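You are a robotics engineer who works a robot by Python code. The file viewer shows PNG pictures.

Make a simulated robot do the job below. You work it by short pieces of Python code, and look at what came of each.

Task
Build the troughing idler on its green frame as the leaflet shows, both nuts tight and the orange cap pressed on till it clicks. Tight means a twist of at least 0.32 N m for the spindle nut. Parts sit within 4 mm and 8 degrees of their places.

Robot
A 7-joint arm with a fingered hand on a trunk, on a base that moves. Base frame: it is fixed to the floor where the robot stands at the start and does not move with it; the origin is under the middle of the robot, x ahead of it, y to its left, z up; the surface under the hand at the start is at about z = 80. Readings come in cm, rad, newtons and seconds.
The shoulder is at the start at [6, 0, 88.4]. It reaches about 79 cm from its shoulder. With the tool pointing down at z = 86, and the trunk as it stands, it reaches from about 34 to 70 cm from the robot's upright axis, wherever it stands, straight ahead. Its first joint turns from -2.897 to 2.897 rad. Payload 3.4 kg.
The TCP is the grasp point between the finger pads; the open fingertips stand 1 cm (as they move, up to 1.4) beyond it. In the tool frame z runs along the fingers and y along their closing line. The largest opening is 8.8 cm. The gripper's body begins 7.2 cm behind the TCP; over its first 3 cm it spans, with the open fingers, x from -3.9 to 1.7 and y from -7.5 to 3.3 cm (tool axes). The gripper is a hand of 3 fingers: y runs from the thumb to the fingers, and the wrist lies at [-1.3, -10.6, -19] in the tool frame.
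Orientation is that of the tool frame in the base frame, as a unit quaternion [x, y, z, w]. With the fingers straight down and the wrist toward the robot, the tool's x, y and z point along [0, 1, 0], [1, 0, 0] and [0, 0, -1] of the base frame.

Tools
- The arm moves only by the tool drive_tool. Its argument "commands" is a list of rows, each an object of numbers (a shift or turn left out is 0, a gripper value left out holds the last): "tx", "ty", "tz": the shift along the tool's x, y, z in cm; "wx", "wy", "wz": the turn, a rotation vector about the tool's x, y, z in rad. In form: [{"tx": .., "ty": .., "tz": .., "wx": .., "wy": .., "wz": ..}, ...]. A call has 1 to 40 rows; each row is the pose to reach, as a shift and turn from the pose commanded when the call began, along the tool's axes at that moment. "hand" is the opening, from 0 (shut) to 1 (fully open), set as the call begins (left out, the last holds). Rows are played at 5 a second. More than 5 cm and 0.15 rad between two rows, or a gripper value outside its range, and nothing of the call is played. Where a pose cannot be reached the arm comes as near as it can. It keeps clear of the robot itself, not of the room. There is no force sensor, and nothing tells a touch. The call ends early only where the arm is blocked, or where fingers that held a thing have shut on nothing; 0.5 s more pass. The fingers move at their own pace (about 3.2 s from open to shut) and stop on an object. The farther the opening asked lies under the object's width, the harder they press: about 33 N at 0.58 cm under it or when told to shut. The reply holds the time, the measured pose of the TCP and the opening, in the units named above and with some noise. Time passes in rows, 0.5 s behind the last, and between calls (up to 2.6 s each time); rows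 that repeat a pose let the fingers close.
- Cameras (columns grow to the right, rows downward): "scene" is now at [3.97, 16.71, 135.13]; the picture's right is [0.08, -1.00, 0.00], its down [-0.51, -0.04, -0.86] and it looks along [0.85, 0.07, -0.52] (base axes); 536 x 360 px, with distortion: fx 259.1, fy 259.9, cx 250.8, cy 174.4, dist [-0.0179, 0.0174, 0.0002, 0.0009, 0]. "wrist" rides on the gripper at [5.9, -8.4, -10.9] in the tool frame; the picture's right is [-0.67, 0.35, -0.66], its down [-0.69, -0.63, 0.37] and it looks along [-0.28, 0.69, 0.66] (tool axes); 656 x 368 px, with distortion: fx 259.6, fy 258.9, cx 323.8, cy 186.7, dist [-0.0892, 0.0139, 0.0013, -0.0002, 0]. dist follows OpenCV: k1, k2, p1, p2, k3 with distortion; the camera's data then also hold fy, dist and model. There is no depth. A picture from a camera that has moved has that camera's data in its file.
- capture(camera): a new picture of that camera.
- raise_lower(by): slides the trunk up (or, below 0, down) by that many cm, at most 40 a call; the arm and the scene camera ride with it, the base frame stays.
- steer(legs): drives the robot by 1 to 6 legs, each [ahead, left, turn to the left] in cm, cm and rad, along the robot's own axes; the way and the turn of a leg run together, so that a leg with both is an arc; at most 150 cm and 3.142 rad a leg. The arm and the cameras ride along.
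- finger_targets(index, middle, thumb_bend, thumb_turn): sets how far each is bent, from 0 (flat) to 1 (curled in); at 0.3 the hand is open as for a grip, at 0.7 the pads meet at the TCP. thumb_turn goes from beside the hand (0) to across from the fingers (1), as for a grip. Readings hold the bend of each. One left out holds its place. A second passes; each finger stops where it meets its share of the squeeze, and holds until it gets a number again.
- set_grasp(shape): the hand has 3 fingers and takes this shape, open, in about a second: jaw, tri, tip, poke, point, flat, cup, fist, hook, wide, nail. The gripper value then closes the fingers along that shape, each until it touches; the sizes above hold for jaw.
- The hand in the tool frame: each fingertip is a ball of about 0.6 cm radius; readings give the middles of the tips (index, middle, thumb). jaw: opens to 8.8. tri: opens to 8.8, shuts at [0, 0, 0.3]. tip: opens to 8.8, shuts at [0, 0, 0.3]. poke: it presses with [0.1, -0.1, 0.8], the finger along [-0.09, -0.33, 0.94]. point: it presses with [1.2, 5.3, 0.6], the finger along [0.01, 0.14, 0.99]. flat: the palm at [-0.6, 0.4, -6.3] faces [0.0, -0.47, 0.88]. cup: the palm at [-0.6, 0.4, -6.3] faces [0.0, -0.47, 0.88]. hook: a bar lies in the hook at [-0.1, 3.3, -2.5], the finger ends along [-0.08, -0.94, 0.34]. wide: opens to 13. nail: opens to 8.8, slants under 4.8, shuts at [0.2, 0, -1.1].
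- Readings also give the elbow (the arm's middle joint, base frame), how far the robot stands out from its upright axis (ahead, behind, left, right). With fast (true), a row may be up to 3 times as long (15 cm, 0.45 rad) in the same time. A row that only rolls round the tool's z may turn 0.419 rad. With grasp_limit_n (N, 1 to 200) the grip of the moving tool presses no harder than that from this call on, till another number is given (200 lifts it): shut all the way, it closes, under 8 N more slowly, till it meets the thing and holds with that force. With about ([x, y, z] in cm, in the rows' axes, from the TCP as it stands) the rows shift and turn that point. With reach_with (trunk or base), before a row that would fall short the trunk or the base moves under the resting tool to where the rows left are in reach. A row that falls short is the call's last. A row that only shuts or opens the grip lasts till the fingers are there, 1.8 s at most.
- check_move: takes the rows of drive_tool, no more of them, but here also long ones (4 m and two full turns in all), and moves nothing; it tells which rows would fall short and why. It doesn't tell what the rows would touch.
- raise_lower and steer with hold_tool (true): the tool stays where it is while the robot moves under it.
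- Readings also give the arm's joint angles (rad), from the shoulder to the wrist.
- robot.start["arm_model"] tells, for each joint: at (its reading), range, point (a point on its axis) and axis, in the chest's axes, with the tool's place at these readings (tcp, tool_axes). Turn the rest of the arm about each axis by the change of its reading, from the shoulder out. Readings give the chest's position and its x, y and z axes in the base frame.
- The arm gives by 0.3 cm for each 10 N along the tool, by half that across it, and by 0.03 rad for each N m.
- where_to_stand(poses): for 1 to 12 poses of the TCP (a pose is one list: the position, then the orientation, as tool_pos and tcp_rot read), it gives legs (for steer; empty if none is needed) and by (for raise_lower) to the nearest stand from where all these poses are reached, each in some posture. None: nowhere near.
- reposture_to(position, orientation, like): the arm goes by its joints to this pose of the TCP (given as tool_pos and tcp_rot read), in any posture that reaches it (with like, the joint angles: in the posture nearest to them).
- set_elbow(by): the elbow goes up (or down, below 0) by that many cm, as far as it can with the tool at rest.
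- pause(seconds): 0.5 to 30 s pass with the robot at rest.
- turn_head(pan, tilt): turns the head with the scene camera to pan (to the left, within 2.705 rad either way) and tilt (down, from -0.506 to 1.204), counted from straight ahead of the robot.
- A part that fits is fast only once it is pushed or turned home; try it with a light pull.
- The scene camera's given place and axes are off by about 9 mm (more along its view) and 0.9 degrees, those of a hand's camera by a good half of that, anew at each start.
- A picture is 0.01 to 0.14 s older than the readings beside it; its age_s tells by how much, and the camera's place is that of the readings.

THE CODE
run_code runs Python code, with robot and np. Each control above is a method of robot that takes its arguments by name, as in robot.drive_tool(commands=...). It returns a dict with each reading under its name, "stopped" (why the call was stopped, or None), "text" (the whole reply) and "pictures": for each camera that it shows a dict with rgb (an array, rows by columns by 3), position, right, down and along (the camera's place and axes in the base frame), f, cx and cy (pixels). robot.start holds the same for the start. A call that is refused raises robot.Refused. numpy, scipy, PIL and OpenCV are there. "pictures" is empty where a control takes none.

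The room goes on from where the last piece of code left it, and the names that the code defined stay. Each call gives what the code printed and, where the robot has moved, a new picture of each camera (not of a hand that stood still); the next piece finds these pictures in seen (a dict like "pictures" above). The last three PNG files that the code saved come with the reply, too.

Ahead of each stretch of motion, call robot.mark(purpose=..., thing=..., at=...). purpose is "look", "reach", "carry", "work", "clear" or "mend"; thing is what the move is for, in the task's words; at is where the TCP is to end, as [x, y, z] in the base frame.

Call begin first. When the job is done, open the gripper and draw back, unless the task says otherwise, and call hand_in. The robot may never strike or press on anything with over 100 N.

Request:
begin()

```text
The code runs in /workdir/runs/start0.
clock: 0.0
tool_pos: [34.42, 22.53, 99.27]
tcp_rot: [0.707, 0.707, 0.0, 0.0]
opening: 8.77
shape: jaw
bend: [0.3, 0.3, 0.3, 0.97]
fingertips: [[0.44, 4.95, 0.21], [-0.85, 5.0, 0.3], [-0.02, -4.99, 0.15]]
joint angles: [-0.675, -0.262, 0.154, 1.819, -0.463, 1.159, 0.929]
elbow: [3.13, -1.7, 114.44]
trunk travel left (down, up): [-35.7, 23.3]
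robot x, y, heading: [-0.17, -0.01, -0.004]
stands out: [40.8, 24.5, 30.2, 23.6]
chest position: [-0.03, -0.05, 88.32]
chest axes: [[1.0, 0.0, 0.0007], [0.0, 1.0, -0.0008], [-0.0007, 0.0008, 1.0]]
head pan, tilt: [0.08, 0.543]
at 0 s; pictures: scene, wrist
```

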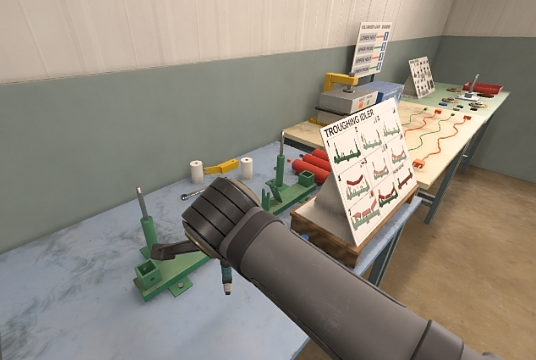

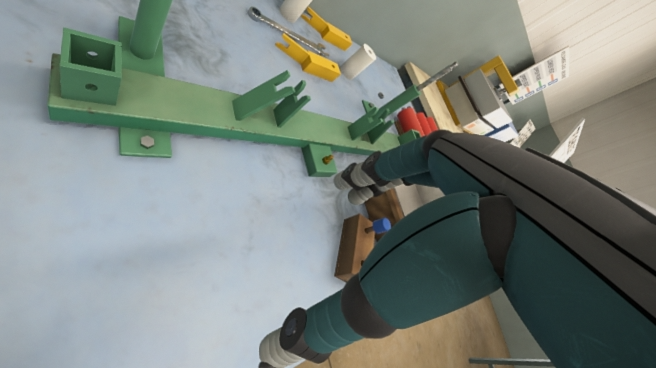

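```python
import os, cv2
from PIL import Image
print(os.getcwd(), os.listdir('.'))
s=robot.start
for k,v in s.items():
    if k!='pictures': print(k, v)
for c,p in s['pictures'].items():
    print(c,{k:(v if k!='rgb' else v.shape) for k,v in p.items()})
im=s['pictures']['scene']['rgb']
Image.fromarray(im).resize((1608,1080),Image.LANCZOS).save('a.png')
print([m for m in dir(robot) if not m.startswith('_')])
```

```text
/workdir/runs/start0 ['now.json', '.link', '.new', '.mark', '.shown', 'printed.txt', 'pics']
stopped None
text clock: 0.0
tool_pos: [34.42, 22.53, 99.27]
tcp_rot: [0.707, 0.707, 0.0, 0.0]
opening: 8.77
shape: jaw
bend: [0.3, 0.3, 0.3, 0.97]
fingertips: [[0.44, 4.95, 0.21], [-0.85, 5.0, 0.3], [-0.02, -4.99, 0.15]]
joint angles: [-0.675, -0.262, 0.154, 1.819, -0.463, 1.159, 0.929]
elbow: [3.13, -1.7, 114.44]
trunk travel left (down, up): [-35.7, 23.3]
robot x, y, heading: [-0.17, -0.01, -0.004]
stands out: [40.8, 24.5, 30.2, 23.6]
chest position: [-0.03, -0.05, 88.32]
chest axes: [[1.0, 0.0, 0.0007], [0.0, 1.0, -0.0008], [-0.0007, 0.0008, 1.0]]
head pan, tilt: [0.08, 0.543]
clock 0.0
tool_pos [34.42, 22.53, 99.27]
tcp_rot [0.707, 0.707, 0.0, 0.0]
opening 8.77
shape jaw
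bend [0.3, 0.3, 0.3, 0.97]
fingertips [[0.44, 4.95, 0.21], [-0.85, 5.0, 0.3], [-0.02, -4.99, 0.15]]
joint angles [-0.675, -0.262, 0.154, 1.819, -0.463, 1.159, 0.929]
elbow [3.13, -1.7, 114.44]
trunk travel left (down, up) [-35.7, 23.3]
robot x, y, heading [-0.17, -0.01, -0.004]
stands out [40.8, 24.5, 30.2, 23.6]
chest position [-0.03, -0.05, 88.32]
chest axes [[1.0, 0.0, 0.0007], [0.0, 1.0, -0.0008], [-0.0007, 0.0008, 1.0]]
head pan, tilt [0.08, 0.543]
arm_model {'at': [-0.67614, -0.26232, 0.15341, 1.81916, -0.46216, 1.1596, 0.92817], 'range': [[-2.86234, 2.86234], [-1.46608, 2.05949], [-2.56563, 2.56563], [0.03491, 2.56563], [-2.86234, 2.86234], [-2.00713, 2.00713], [-3.00197, 3.00197]], 'point': [[6.05, -0.06, -15.32], [6.06, -0.07, 0.03], [4.49, -1.34, 7.58], [3.04, -1.86, 26.06], [9.66, 5.5, 29.59], [23.99, 21.01, 29.83], [28.2, 21.02, 24.23]], 'axis': [[-0.0007, 0.0008, -1.0], [-0.6258, 0.78, 0.001], [-0.2016, -0.163, 0.9658], [-0.7336, 0.6785, -0.0386], [0.6787, 0.7344, 0.0112], [-0.6406, 0.5993, -0.4801], [0.6006, 0.0014, -0.7996]], 'slides': [False, False, False, False, False, False, False], 'tcp': [34.55, 22.31, 10.83], 'tool_axes': [[-0.0008, 1.0, 0.0011], [1.0, 0.0008, -0.0016], [-0.0016, 0.0011, -1.0]]}
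scene {'position': array([  3.97,  16.71, 135.13]), 'right': array([ 8.010e-02, -9.968e-01,  8.000e-04]), 'down': array([-0.5146, -0.042 , -0.8564]), 'along': array([ 0.8537,  0.0681, -0.5163]), 'f': 259.1, 'cx': 250.8, 'cy': 174.4, 'fy': 259.9, 'dist': array([-0.0179,  0.0174,  0.0002,  0.0009,  0.    ]), 'model': 'radial', 'age_s': 0.037, 'rgb': (360, 536, 3)}
wrist {'position': array([ 26.09,  28.27, 110.14]), 'right': array([ 0.35  , -0.6685,  0.6562]), 'down': array([-0.6293, -0.6867, -0.3639]), 'along': array([ 0.6939, -0.2855, -0.661 ]), 'f': 259.6, 'cx': 323.8, 'cy': 186.7, 'fy': 258.9, 'dist': array([-0.0892,  0.0139,  0.0013, -0.0002,  0.    ]), 'model': 'radial', 'age_s': 0.024, 'rgb': (368, 656, 3)}
['Refused', 'start']
at 0 s; pictures: a.png
```

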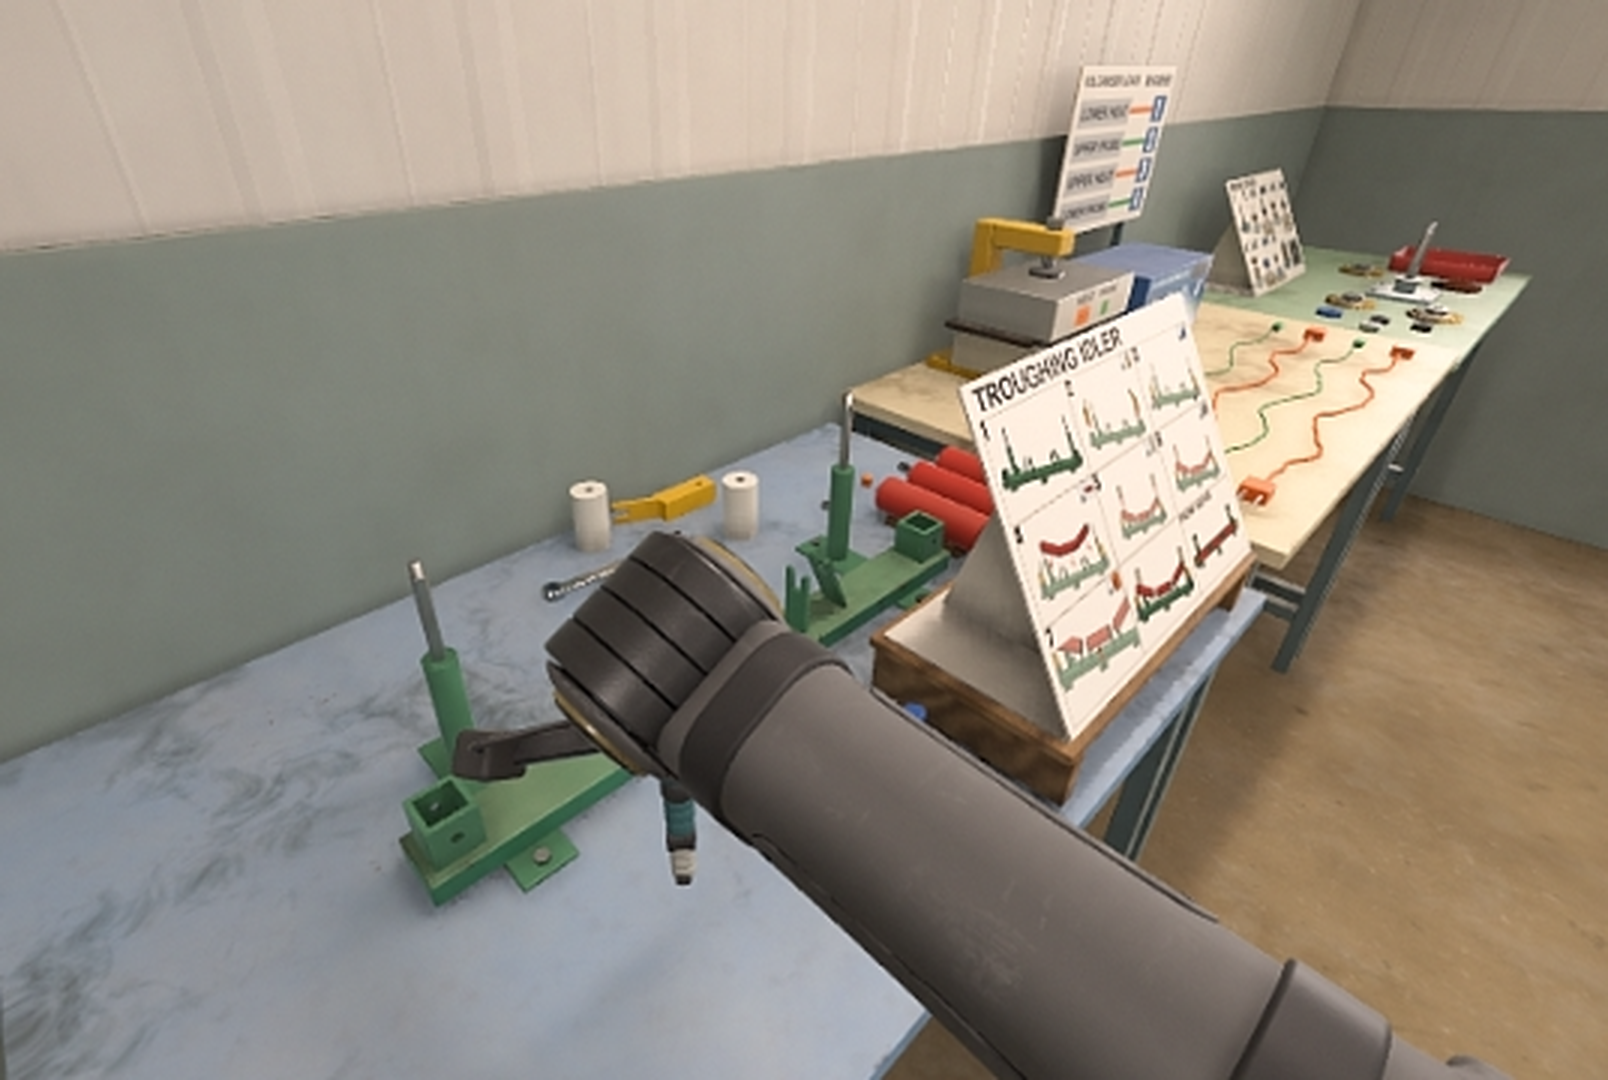

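```python
from scipy.spatial.transform import Rotation as R
def Kmat(p): return np.array([[p['f'],0,p['cx']],[0,p.get('fy',p['f']),p['cy']],[0,0,1.]])
def Rc(p): return np.array([p['right'],p['down'],p['along']]).T
def ray(p,u,v):
    x=cv2.undistortPointsIter(np.array([[[u,v]]],float),Kmat(p),np.array(p['dist'],float),None,None,(3,100,1e-9))[0,0]
    d=Rc(p)@np.array([x[0],x[1],1.]); return d/np.linalg.norm(d)
def onz(p,u,v,z=80.):
    d=ray(p,u,v); o=np.array(p['position']); return o+d*(z-o[2])/d[2]
def proj(p,X):
    X=np.atleast_2d(np.array(X,float)); Xc=(X-np.array(p['position']))@Rc(p)
    uv,_=cv2.projectPoints(Xc,np.zeros(3),np.zeros(3),Kmat(p),np.array(p['dist'],float)); return uv[:,0,:]
def tri(obs):
    A=np.zeros((3,3));b=np.zeros(3)
    for p,u,v in obs:
        d=ray(p,u,v);M=np.eye(3)-np.outer(d,d);A+=M;b+=M@np.array(p['position'])
    X=np.linalg.solve(A,b)
    return X,[np.round(proj(p,X)[0]-[u,v],1) for p,u,v in obs]
def crop(p,x0,y0,x1,y1,k=6,name='a.png',grid=0):
    im=p['rgb'] if isinstance(p,dict) else p
    c=np.array(Image.fromarray(im[y0:y1,x0:x1]).resize(((x1-x0)*k,(y1-y0)*k),Image.BICUBIC))
    if grid:
        for x in range((x0+grid-1)//grid*grid,x1,grid):
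            X=int((x-x0+.5)*k); cv2.line(c,(X,0),(X,8),(255,255,0),1); cv2.putText(c,str(x),(X-12,20),0,.4,(255,255,0),1)
            for y in range((y0+grid-1)//grid*grid,y1,grid):
                cv2.circle(c,(X,int((y-y0+.5)*k)),1,(255,0,255),-1)
        for y in range((y0+grid-1)//grid*grid,y1,grid):
            Y=int((y-y0+.5)*k); cv2.line(c,(0,Y),(8,Y),(255,255,0),1); cv2.putText(c,str(y),(10,Y+4),0,.4,(255,255,0),1)
    if name: Image.fromarray(c).save(name)
    return c
np.set_printoptions(precision=2,suppress=True,linewidth=150)
S0=s['pictures']['scene'];W0=s['pictures']['wrist']
for n,(u,v) in dict(tablefront1=(885,1078),tablefront2=(1262,597),back1=(0,765),back2=(835,425),frameL=(437,905),frameL2=(403,860),frameR=(948,575),boxc=(1062,805),boxr=(1240,610),boxl=(875,690),wh1=(592,548),wh2=(741,536)).items():
    print(n,onz(S0,u/3-.33,v/3-.33))
print(tri([(S0,416/3,563/3)][:1]+[(W0,0,0)]) if 0 else '')
print(tri([(S0,850/3-.3,394/3-.3),(W0,456,64)]))
print(tri([(S0,542/3-.3,855/3-.3),(W0,147,142)]))
crop(W0,0,0,656,368,2,'b.png')
crop(S0,310,90,425,255,7,'a.png')
```

```text
tablefront1 [28.45 10.31 80.  ]
tablefront2 [ 83.35 -37.85  80.  ]
back1 [47.47 88.89 80.  ]
back2 [129.55  12.48  80.  ]
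frameL [37.41 43.52 80.  ]
frameL2 [40.92 47.89 80.  ]
frameR [84.96 -1.06 80.  ]
boxc [50.72 -6.25 80.  ]
boxr [ 80.5  -34.08  80.  ]
boxl [63.7   9.07 80.  ]
wh1 [87.41 44.55 80.  ]
wh2 [91.95 25.39 80.  ]

(array([ 85.54,  12.88, 103.38]), [array([-1.1, -0.9]), array([-0.2,  2.4])])
(array([41.36, 36.64, 81.24]), [array([-1. ,  0.2]), array([2., 1.])])
at 0 s; pictures: b.png, a.png
```

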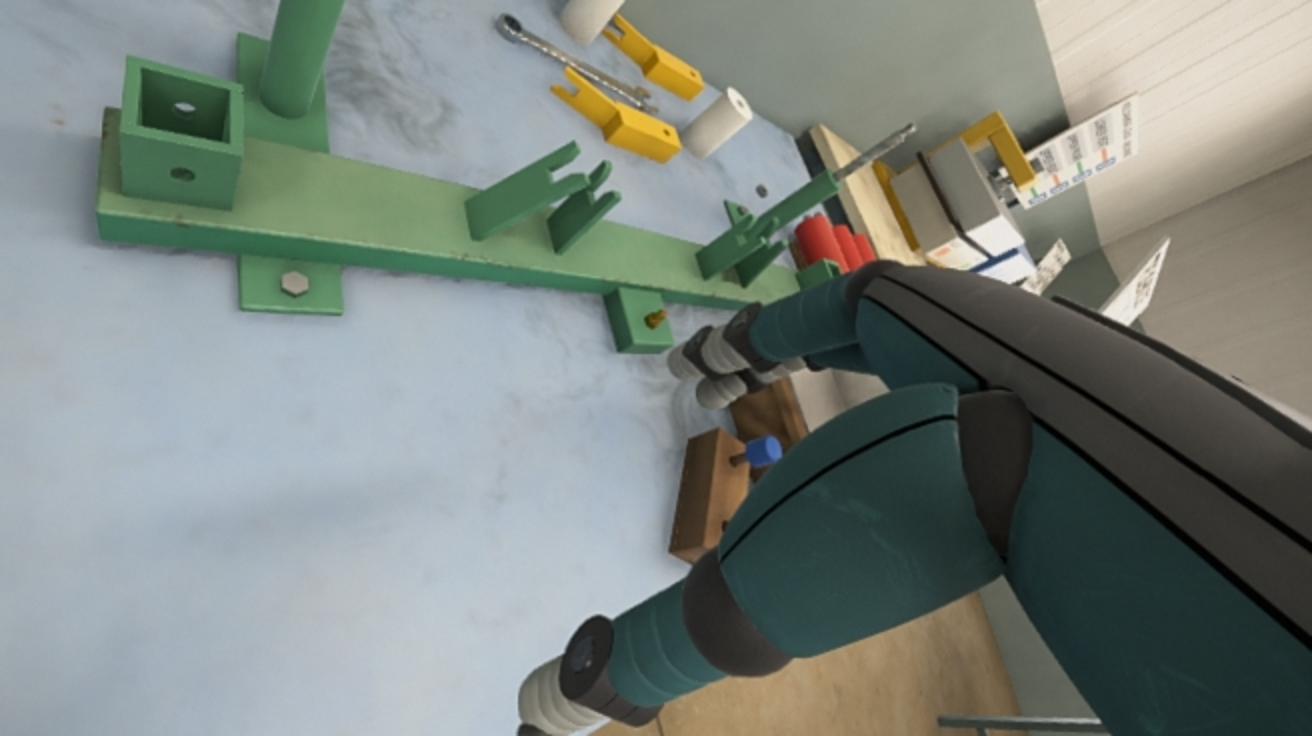

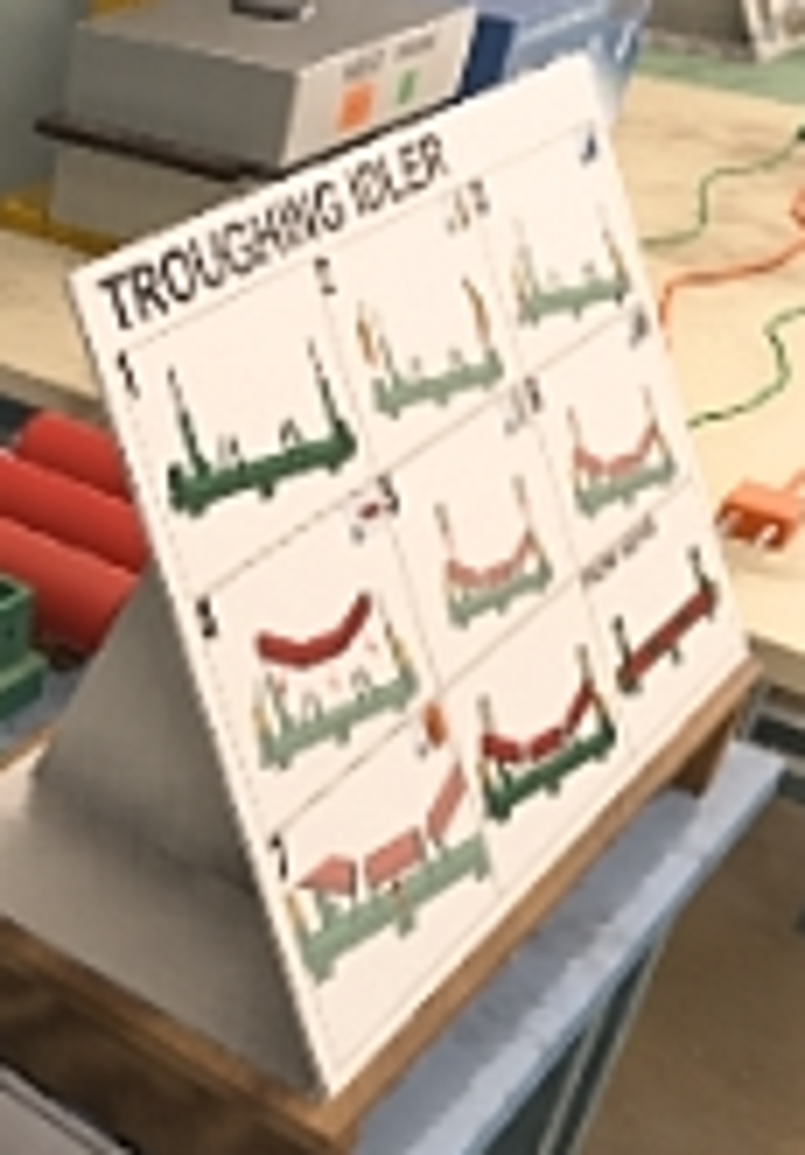

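```python
th=np.radians(-42.5); U=np.array([np.cos(th),np.sin(th),0]);V=np.array([-np.sin(th),np.cos(th),0]);Z=np.array([0,0,1.])
def T(X): X=np.array(X,float); return np.stack([X@U,X@V,X@Z],-1)
def s3(u,v): return (S0,u/3-.33,v/3-.33)
def w2(u,v): return (W0,u/2-.25,v/2-.25)
for n,o in dict(wh2top=[s3(741,478),w2(738,104)],ring=[s3(551,590),w2(509,26)],yel=[s3(701,484),w2(693,80)],blue=[s3(914,708),w2(772,449)],sock=[s3(403,803),w2(128,56)],sock2=[s3(427,834),w2(121,130)],sock3=[s3(477,807),w2(243,150)],leafTL=[s3(960,388),w2(1053,297)],leafTR=[s3(1182,293),w2(1169,238)],nut=[s3(826,505),w2(762,190)],corner=[s3(835,425),w2(793,138)]).items():
    X,e=tri(o);print(n,X,T(X),e)
for z in (84,86,88): print(z,T(onz(*s3(1075,765),z)),T(onz(*s3(1070,740),z)),T(onz(*s3(1252,552),z)),T(onz(*s3(870,640),z)))
print(T(onz(*s3(1062,805))))
print(T(onz(*w2(582,25))))
```

```text
wh2top [92.43 25.73 88.76] [50.76 81.41 88.76] [array([-0.9, -0.7]), array([0.1, 1.9])]
ring [73.25 45.54 83.44] [23.24 83.06 83.44] [array([-0.9, -0.1]), array([1.2, 1.5])]
yel [98.64 31.83 84.19] [51.22 90.11 84.19] [array([-0.6, -0.4]), array([0.2, 1.1])]
blue [52.6   7.12 88.57] [33.97 40.79 88.57] [array([-0. , -0.2]), array([-0.2,  0.3])]
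sock [38.22 44.01 90.82] [-1.56 58.27 90.82] [array([-0.2, -1. ]), array([-0.9,  2.8])]
sock2 [35.9  41.31 90.85] [-1.44 54.71 90.85] [array([-0.7, -1.1]), array([0.3, 3.9])]
sock3 [39.09 39.36 90.04] [ 2.23 55.42 90.04] [array([-1.1, -1.7]), array([-0. ,  5.5])]
leafTL [ 65.8    3.24 109.65] [ 46.32  46.84 109.65] [array([4.2, 7.7]), array([  8. , -14.1])]
leafTR [ 86.86 -16.1  116.86] [ 74.91  46.81 116.86] [array([-12.5,  -8.1]), array([-1.2, 20.6])]
nut [98.1  14.47 82.18] [62.55 76.94 82.18] [array([-0.8, -0.9]), array([-0.2,  1.7])]
corner [126.9   13.21  81.68] [84.64 95.48 81.68] [array([-1.2, -1. ]), array([-0. ,  2.3])]
84 [42.59 29.89 84.  ] [44.9  31.56 84.  ] [89.15 31.43 84.  ] [42.59 52.24 84.  ]
86 [40.6  29.31 86.  ] [42.81 30.91 86.  ] [85.34 30.79 86.  ] [40.59 50.78 86.  ]
88 [38.6  28.73 88.  ] [40.73 30.27 88.  ] [81.52 30.15 88.  ] [38.6  49.32 88.  ]
[41.61 29.65 80.  ]
[37.54 96.69 80.  ]
at 0 s; pictures: none, as the robot has not moved
```

```python
PICS={'S0':S0,'W0':W0}
robot.mark(purpose='look',thing='free floor along the bench',at=s['tool_pos'])
r=robot.turn_head(pan=-0.9,tilt=1.15)
print(r['text'])
PICS['S1']=r['pictures']['scene']
print({k:v for k,v in PICS['S1'].items() if k!='rgb'})
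crop(PICS['S1'],0,0,536,360,3,'a.png')
```

```text
clock: 1.6
tool_pos: [34.46, 22.52, 99.24]
tcp_rot: [0.706, 0.708, 0.0, 0.001]
opening: 8.76
shape: jaw
bend: [0.3, 0.3, 0.3, 0.97]
fingertips: [[0.44, 4.95, 0.21], [-0.85, 5.0, 0.3], [-0.02, -4.99, 0.15]]
joint angles: [-0.675, -0.262, 0.154, 1.82, -0.463, 1.159, 0.929]
elbow: [2.99, -2.11, 114.51]
trunk travel left (down, up): [-35.7, 23.3]
robot x, y, heading: [-0.17, -0.01, -0.004]
stands out: [40.8, 24.5, 30.2, 23.6]
chest position: [-0.03, -0.05, 88.32]
chest axes: [[1.0, 0.0, 0.0007], [0.0, 1.0, -0.0008], [-0.0007, 0.0008, 1.0]]
head pan, tilt: [-0.902, 1.15]
Traceback (most recent call last):
  File "code4", line 6, in <module>
    PICS['S1']=r['pictures']['scene']
               ~~~~~~~~~~~~~^^^^^^^^^
KeyError: 'scene'
at 2 s; pictures: scene, wrist
```

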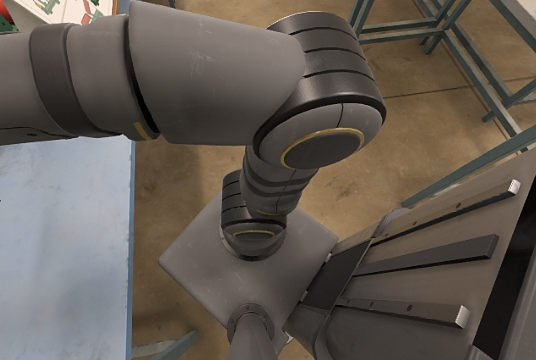

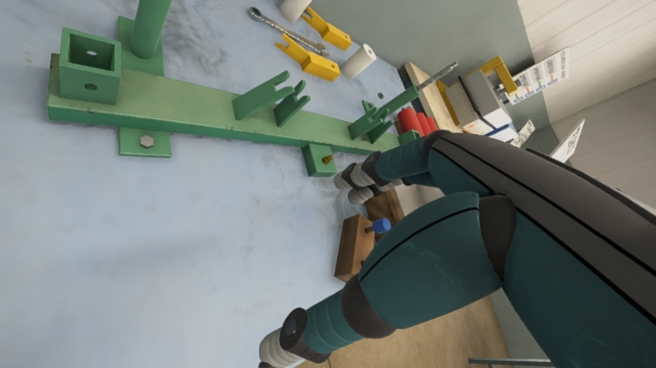

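```python
PICS['S1']=S1=seen['scene']
print({k:v for k,v in S1.items() if k!='rgb'})
crop(S1,0,0,536,360,3,'a.png',grid=50)
for n,(u,v,z) in dict(plateFL=(158,260,73),plateBL=(255,358,73),plateR=(338,237,73),plateR2=(290,208,73),plateF=(220,192,73),edge1=(133,145,81),edge2=(129,355,81),leg=(196,333,0),o1=(400,207,0),o2=(432,52,0),o3=(486,115,0),base=(405,210,25),o4=(536,30,80),o5=(505,0,80)).items():
    X=onz(S1,u,v,z);print(n,X,T(X))
```

```text
{'position': array([ -2.07,  10.81, 129.94]), 'right': array([-0.78, -0.62, -0.  ]), 'down': array([-0.57,  0.72, -0.41]), 'along': array([ 0.25, -0.32, -0.91]), 'f': 259.1, 'cx': 250.8, 'cy': 174.4, 'fy': 259.9, 'dist': array([-0.02,  0.02,  0.  ,  0.  ,  0.  ]), 'model': 'radial', 'age_s': 0.022}
plateFL [16.93 18.32 73.  ] [ 0.1  24.94 73.  ]
plateBL [-9.61 19.15 73.  ] [-20.03   7.62  73.  ]
plateR [-10.32  -9.35  73.  ] [ -1.29 -13.86  73.  ]
plateR2 [ 1.62 -8.24 73.  ] [ 6.76 -4.98 73.  ]
plateF [16.67 -1.26 73.  ] [13.14 10.33 73.  ]
edge1 [36.2   4.05 81.  ] [23.95 27.45 81.  ]
edge2 [ 7.34 30.05 81.  ] [-14.89  27.12  81.  ]
leg [ 6.25 38.63  0.  ] [-21.49  32.71   0.  ]
o1 [-38.41 -68.7    0.  ] [ 18.1 -76.6   0. ]
o2 [  -7.11 -187.07    0.  ] [ 121.14 -142.72    0.  ]
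o3 [ -54.15 -155.65    0.  ] [  65.24 -151.34    0.  ]
base [-33.63 -53.49  25.  ] [ 11.34 -62.16  25.  ]
o4 [-22.86 -89.97  80.  ] [ 43.93 -81.78  80.  ]
o5 [-12.25 -98.39  80.  ] [ 57.44 -80.82  80.  ]
at 2 s; pictures: a.png
```

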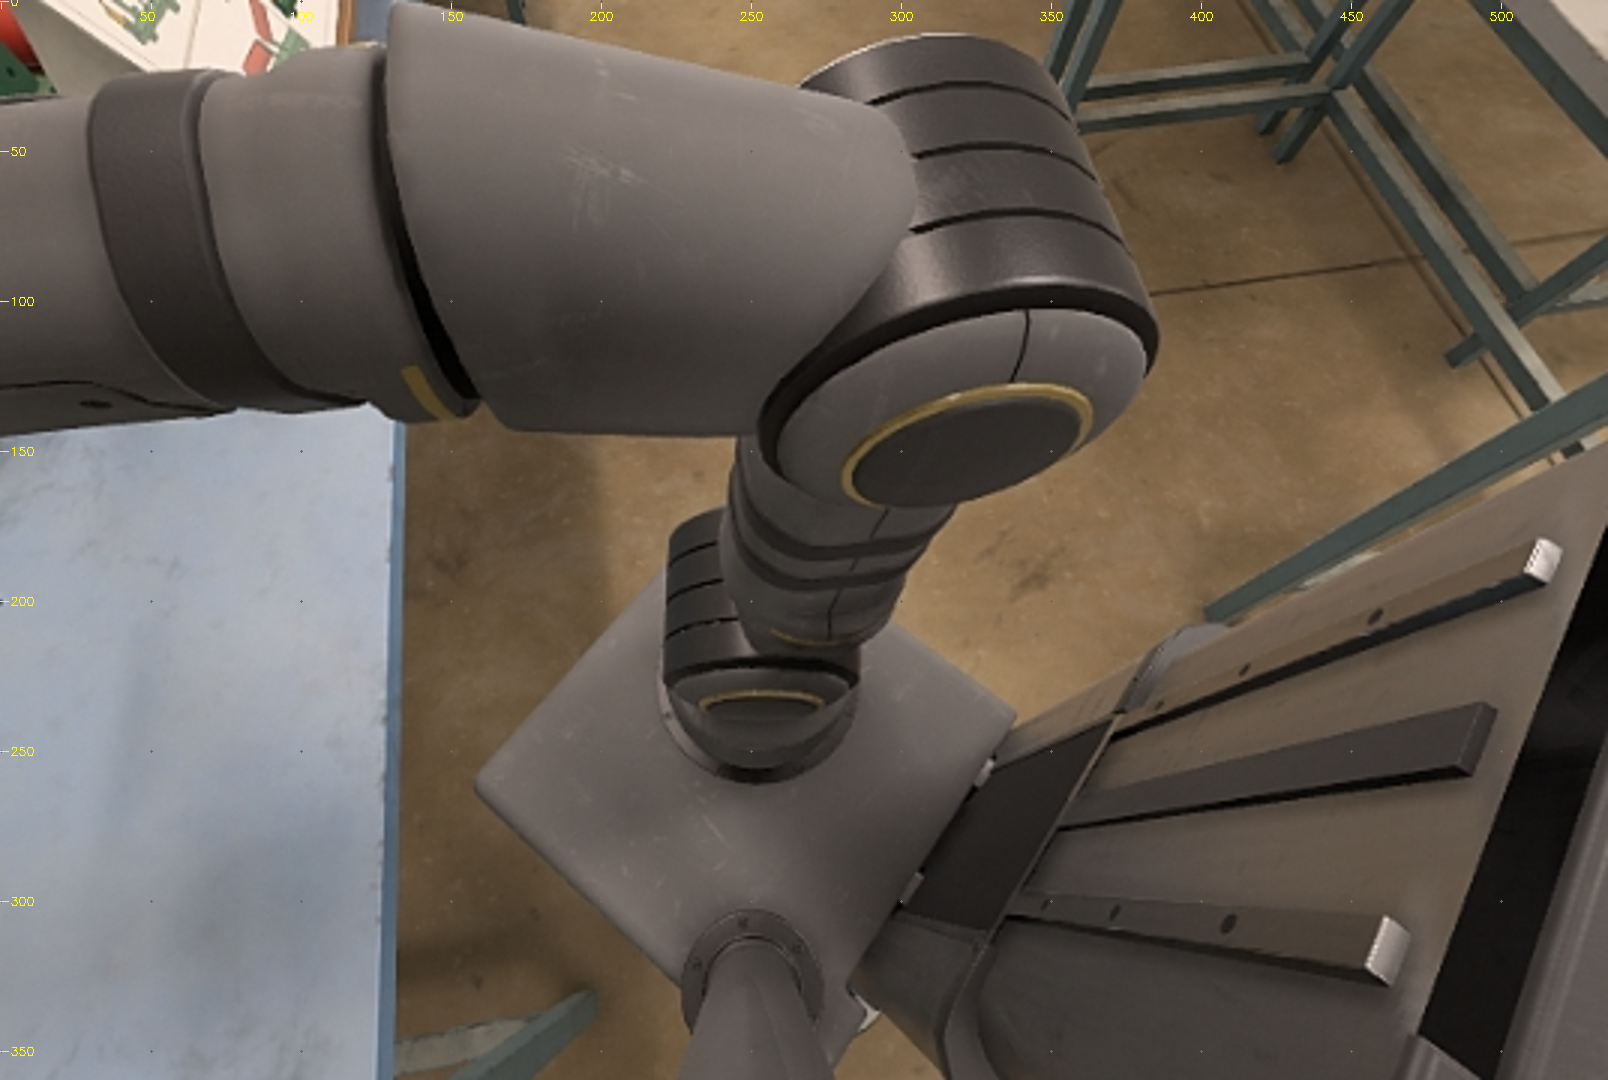

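```python
th=np.radians(-42.0); U=np.array([np.cos(th),np.sin(th),0]);V=np.array([-np.sin(th),np.cos(th),0])
TB=np.array([U,V,Z]).T   # table -> base
def B(X): return np.array(X,float)@TB.T
last=r
def upd(r):
    global last; last=r; return r
def leg_to(u,v,hd,frm=None):
    x,y,h=frm if frm is not None else last['robot x, y, heading']
    g=B([u,v,0]); d=np.array([g[0]-x,g[1]-y]); c,s_=np.cos(h),np.sin(h)
    dl=np.array([c*d[0]+s_*d[1],-s_*d[0]+c*d[1]]); t=(hd+th-h+np.pi)%(2*np.pi)-np.pi
    if abs(t)>1e-4:
        Vm=np.array([[np.sin(t),-(1-np.cos(t))],[1-np.cos(t),np.sin(t)]])/t; dl=np.linalg.solve(Vm,dl)
    return [float(dl[0]),float(dl[1]),float(t)]
def st(r=None):
    r=r or last; x,y,h=r['robot x, y, heading']
    print('stop',r['stopped'],'| tcpT',T(r['tool_pos']),'open',r['opening'],'| robotT',T([x,y,0])[:2],round(h-th,3),'chest z',r['chest position'][2],'| q',r['joint angles'],'t',r['clock'])
def cap(c,name,n=1):
    ps=[];rs=[]
    for i in range(n):
        r=robot.capture(camera=c); ps.append(r['pictures'][c]); rs.append(r)
    p=dict(ps[0])
    for k in ('position','right','down','along'): p[k]=np.mean([q[k] for q in ps],0)
    p['rgb']=np.mean([q['rgb'].astype(float) for q in ps],0).round().astype(np.uint8)
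    p['reads']=[{k:v for k,v in r.items() if k!='pictures'} for r in rs]
    p['poses']=[np.r_[q['position'],q['along']] for q in ps]
    PICS[name]=p; return p
lg=leg_to(30,-7,0);print(lg)
robot.mark(purpose='look',thing='leaflet and parts',at=list(B([64.4,15.5,99.3])))
upd(robot.turn_head(pan=1.57,tilt=0.78))
upd(robot.steer(legs=[lg]));st()
p=cap('scene','S2',4);print(p['reads'][0]['text']);print(np.array(p['poses']))
crop(p,0,0,536,360,3,'a.png')
```

```text
[26.266172979242906, -17.5505970083459, -0.7290382858376185]
stop None | tcpT [64.56 15.17 99.13] open 8.76 | robotT [29.97 -6.85] -0.006 chest z 88.4 | q [-0.675, -0.264, 0.154, 1.82, -0.463, 1.159, 0.929] t 6.7
taken
[[ 29.91  -2.71 132.81   0.48   0.52  -0.71]
 [ 29.91  -2.71 132.81   0.48   0.52  -0.71]
 [ 29.91  -2.71 132.81   0.48   0.52  -0.71]
 [ 29.91  -2.71 132.81   0.48   0.52  -0.71]]
at 7 s; pictures: scene, wrist, a.png
```

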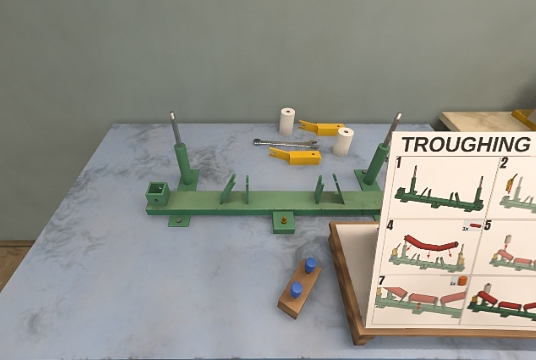

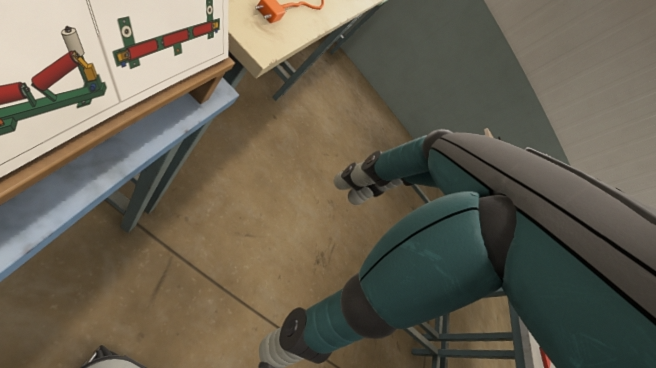

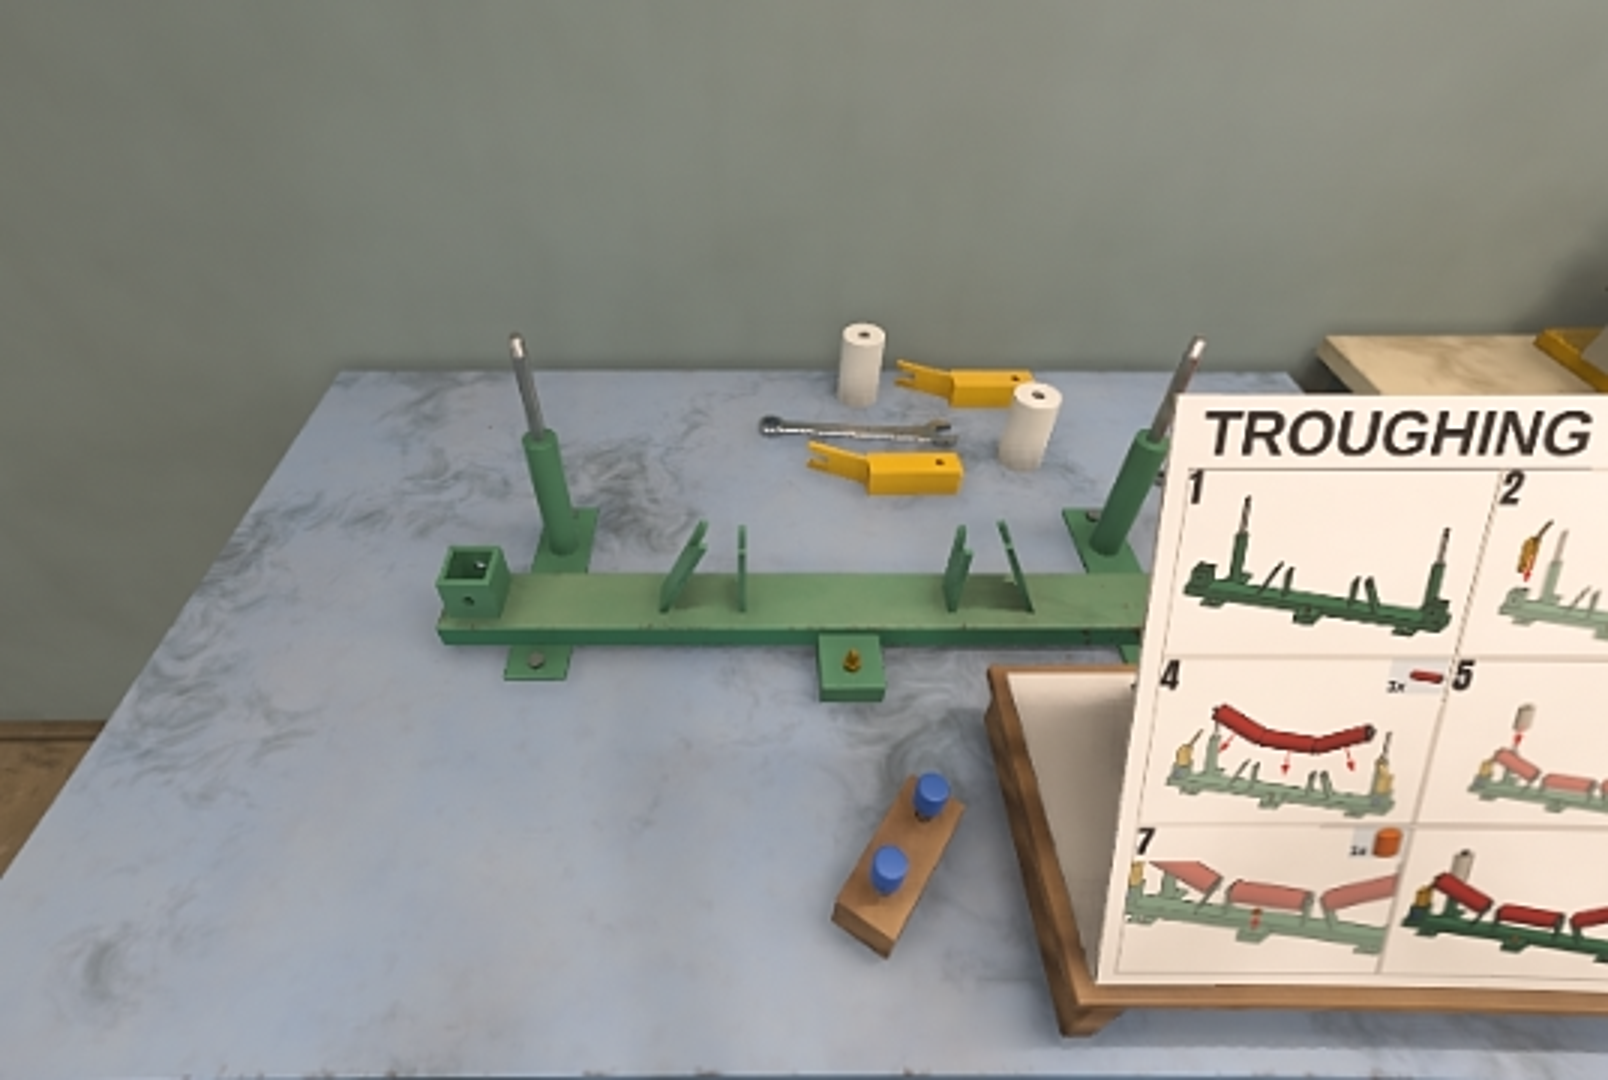

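```python
p=cap('wrist','W2',8)
crop(p,0,0,250,160,6,'a.png')
S2=cap('scene','S2',10)
crop(S2,135,100,410,240,6,'b.png',grid=20)
print(T(S2['position']))
```

```text
[ 24.04  18.   132.81]
at 7 s; pictures: a.png, b.png
```

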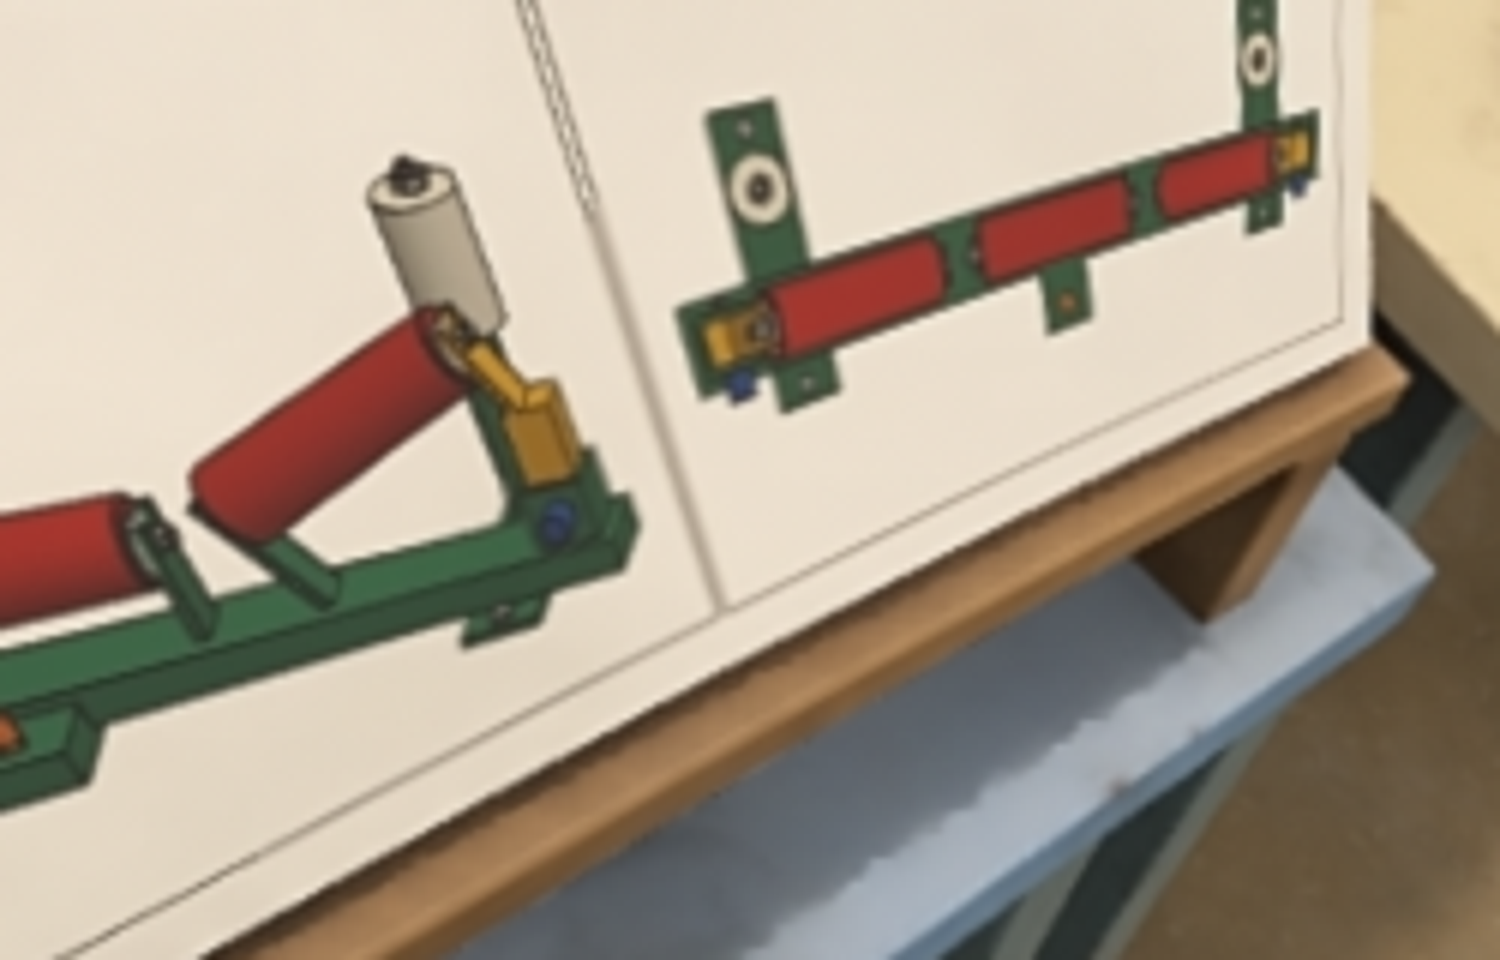

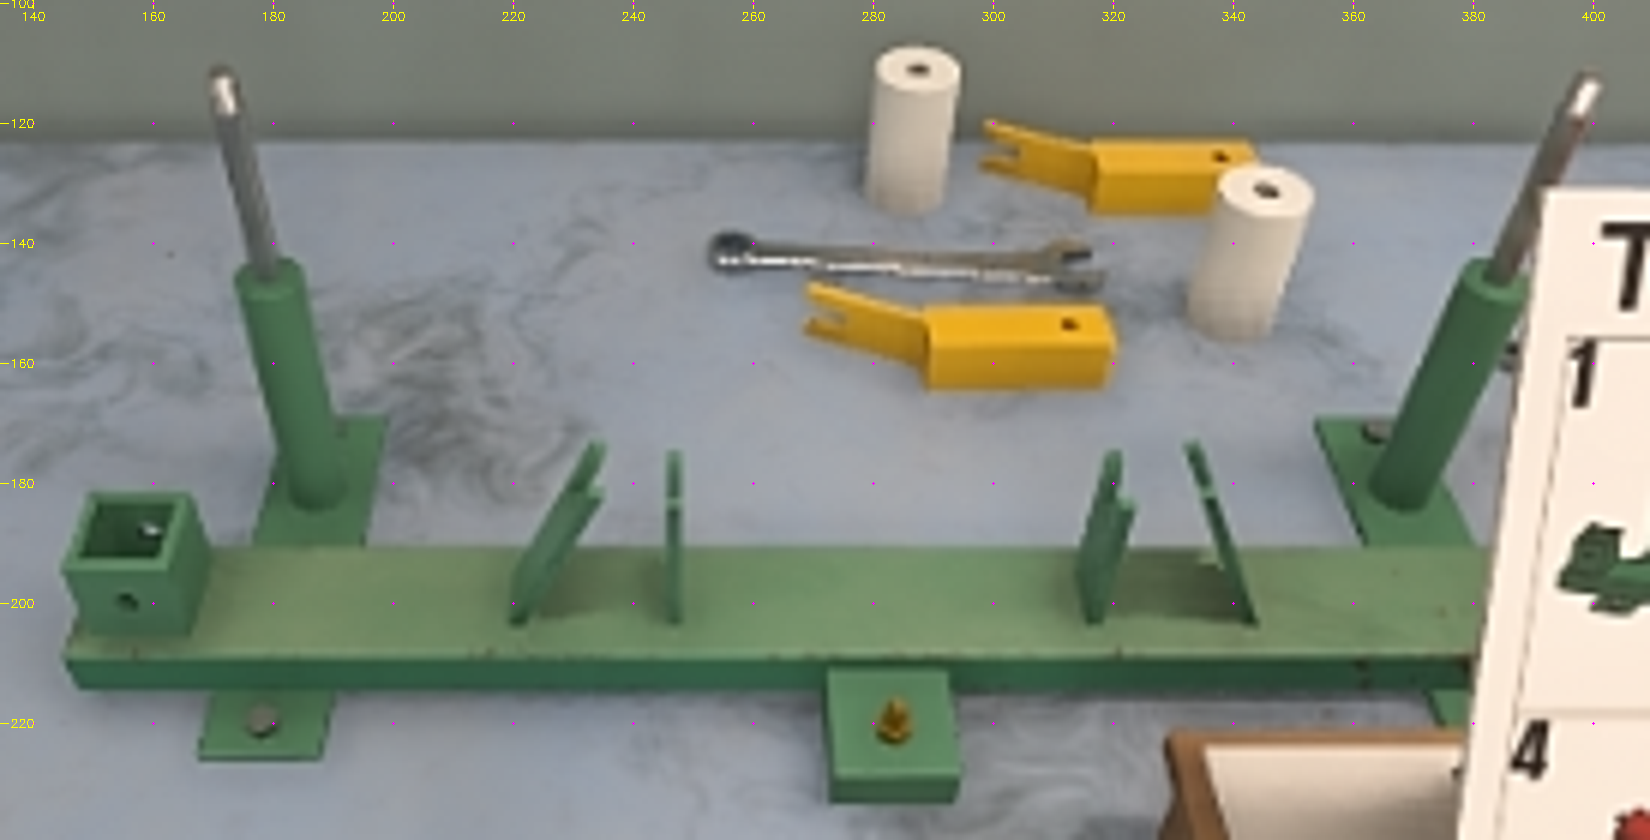

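```python
lg=leg_to(68,-6,0);print(lg)
robot.mark(purpose='look',thing='leaflet',at=list(B([102.4,16.5,99.3])))
upd(robot.steer(legs=[lg]));st()
S3=p=cap('scene','S3',10)
crop(p,0,0,536,360,3,'a.png')
```

```text
[38.02919091782076, 0.9591054147174185, 0.0059617141623817815]
stop None | tcpT [102.02  16.41  99.17] open 8.76 | robotT [67.54 -5.93] -0.004 chest z 88.54 | q [-0.675, -0.262, 0.154, 1.82, -0.463, 1.159, 0.929] t 9.2
at 9 s; pictures: scene, wrist, a.png
```

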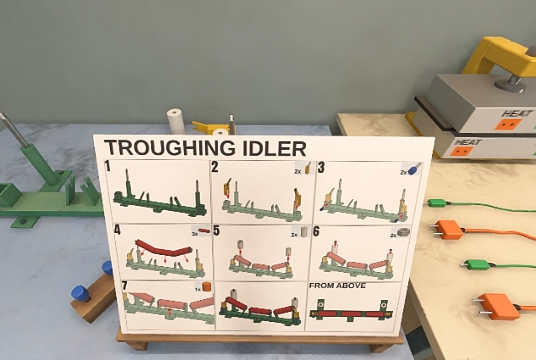

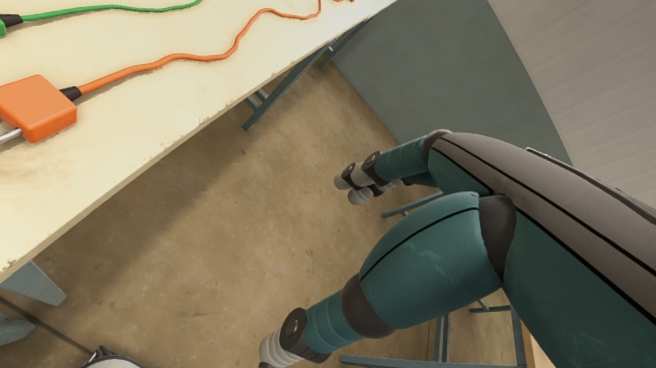

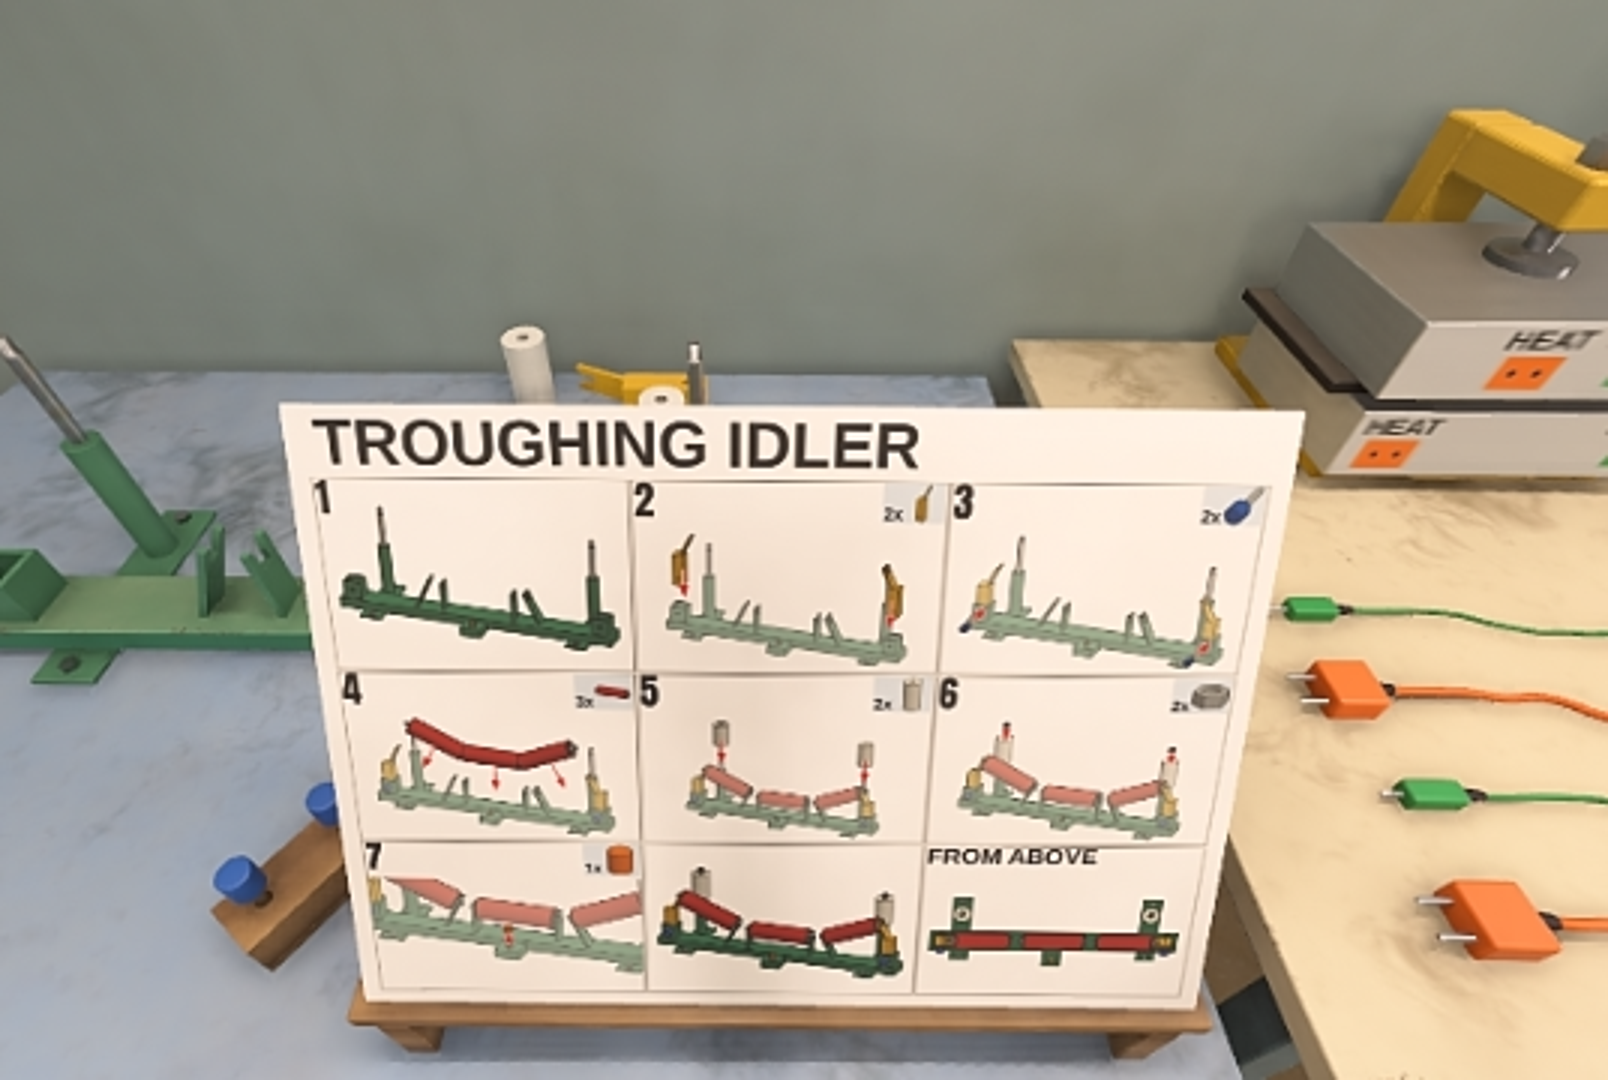

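```python
crop(S3,100,150,430,340,5,'b.png')
robot.mark(purpose='look',thing='parts behind the leaflet',at=list(B([102,16.4,122])))
upd(robot.raise_lower(by=23.0));st();print(last['text'])
S4=p=cap('scene','S4',10)
crop(p,0,0,536,360,3,'a.png')
```

```text
stop None | tcpT [102.04  16.42 122.15] open 8.76 | robotT [67.52 -5.92] -0.004 chest z 111.32 | q [-0.668, -0.264, 0.161, 1.824, -0.461, 1.155, 0.929] t 12.4
clock: 12.4
tool_pos: [86.82, -56.08, 122.15]
tcp_rot: [0.913, 0.409, -0.001, 0.001]
opening: 8.76
shape: jaw
bend: [0.3, 0.3, 0.3, 0.97]
fingertips: [[0.44, 4.95, 0.21], [-0.85, 5.0, 0.3], [-0.02, -4.99, 0.15]]
joint angles: [-0.668, -0.264, 0.161, 1.824, -0.461, 1.155, 0.929]
elbow: [47.61, -52.77, 137.27]
trunk travel left (down, up): [-58.7, 0.3]
robot x, y, heading: [46.21, -49.58, -0.737]
stands out: [40.8, 26.9, 30.2, 27.4]
chest position: [46.16, -49.78, 111.32]
chest axes: [[0.7447, -0.6674, 0.0008], [0.6674, 0.7447, -0.0008], [-0.0001, 0.0011, 1.0]]
head pan, tilt: [1.573, 0.782]
at 12 s; pictures: scene, wrist, b.png, a.png
```

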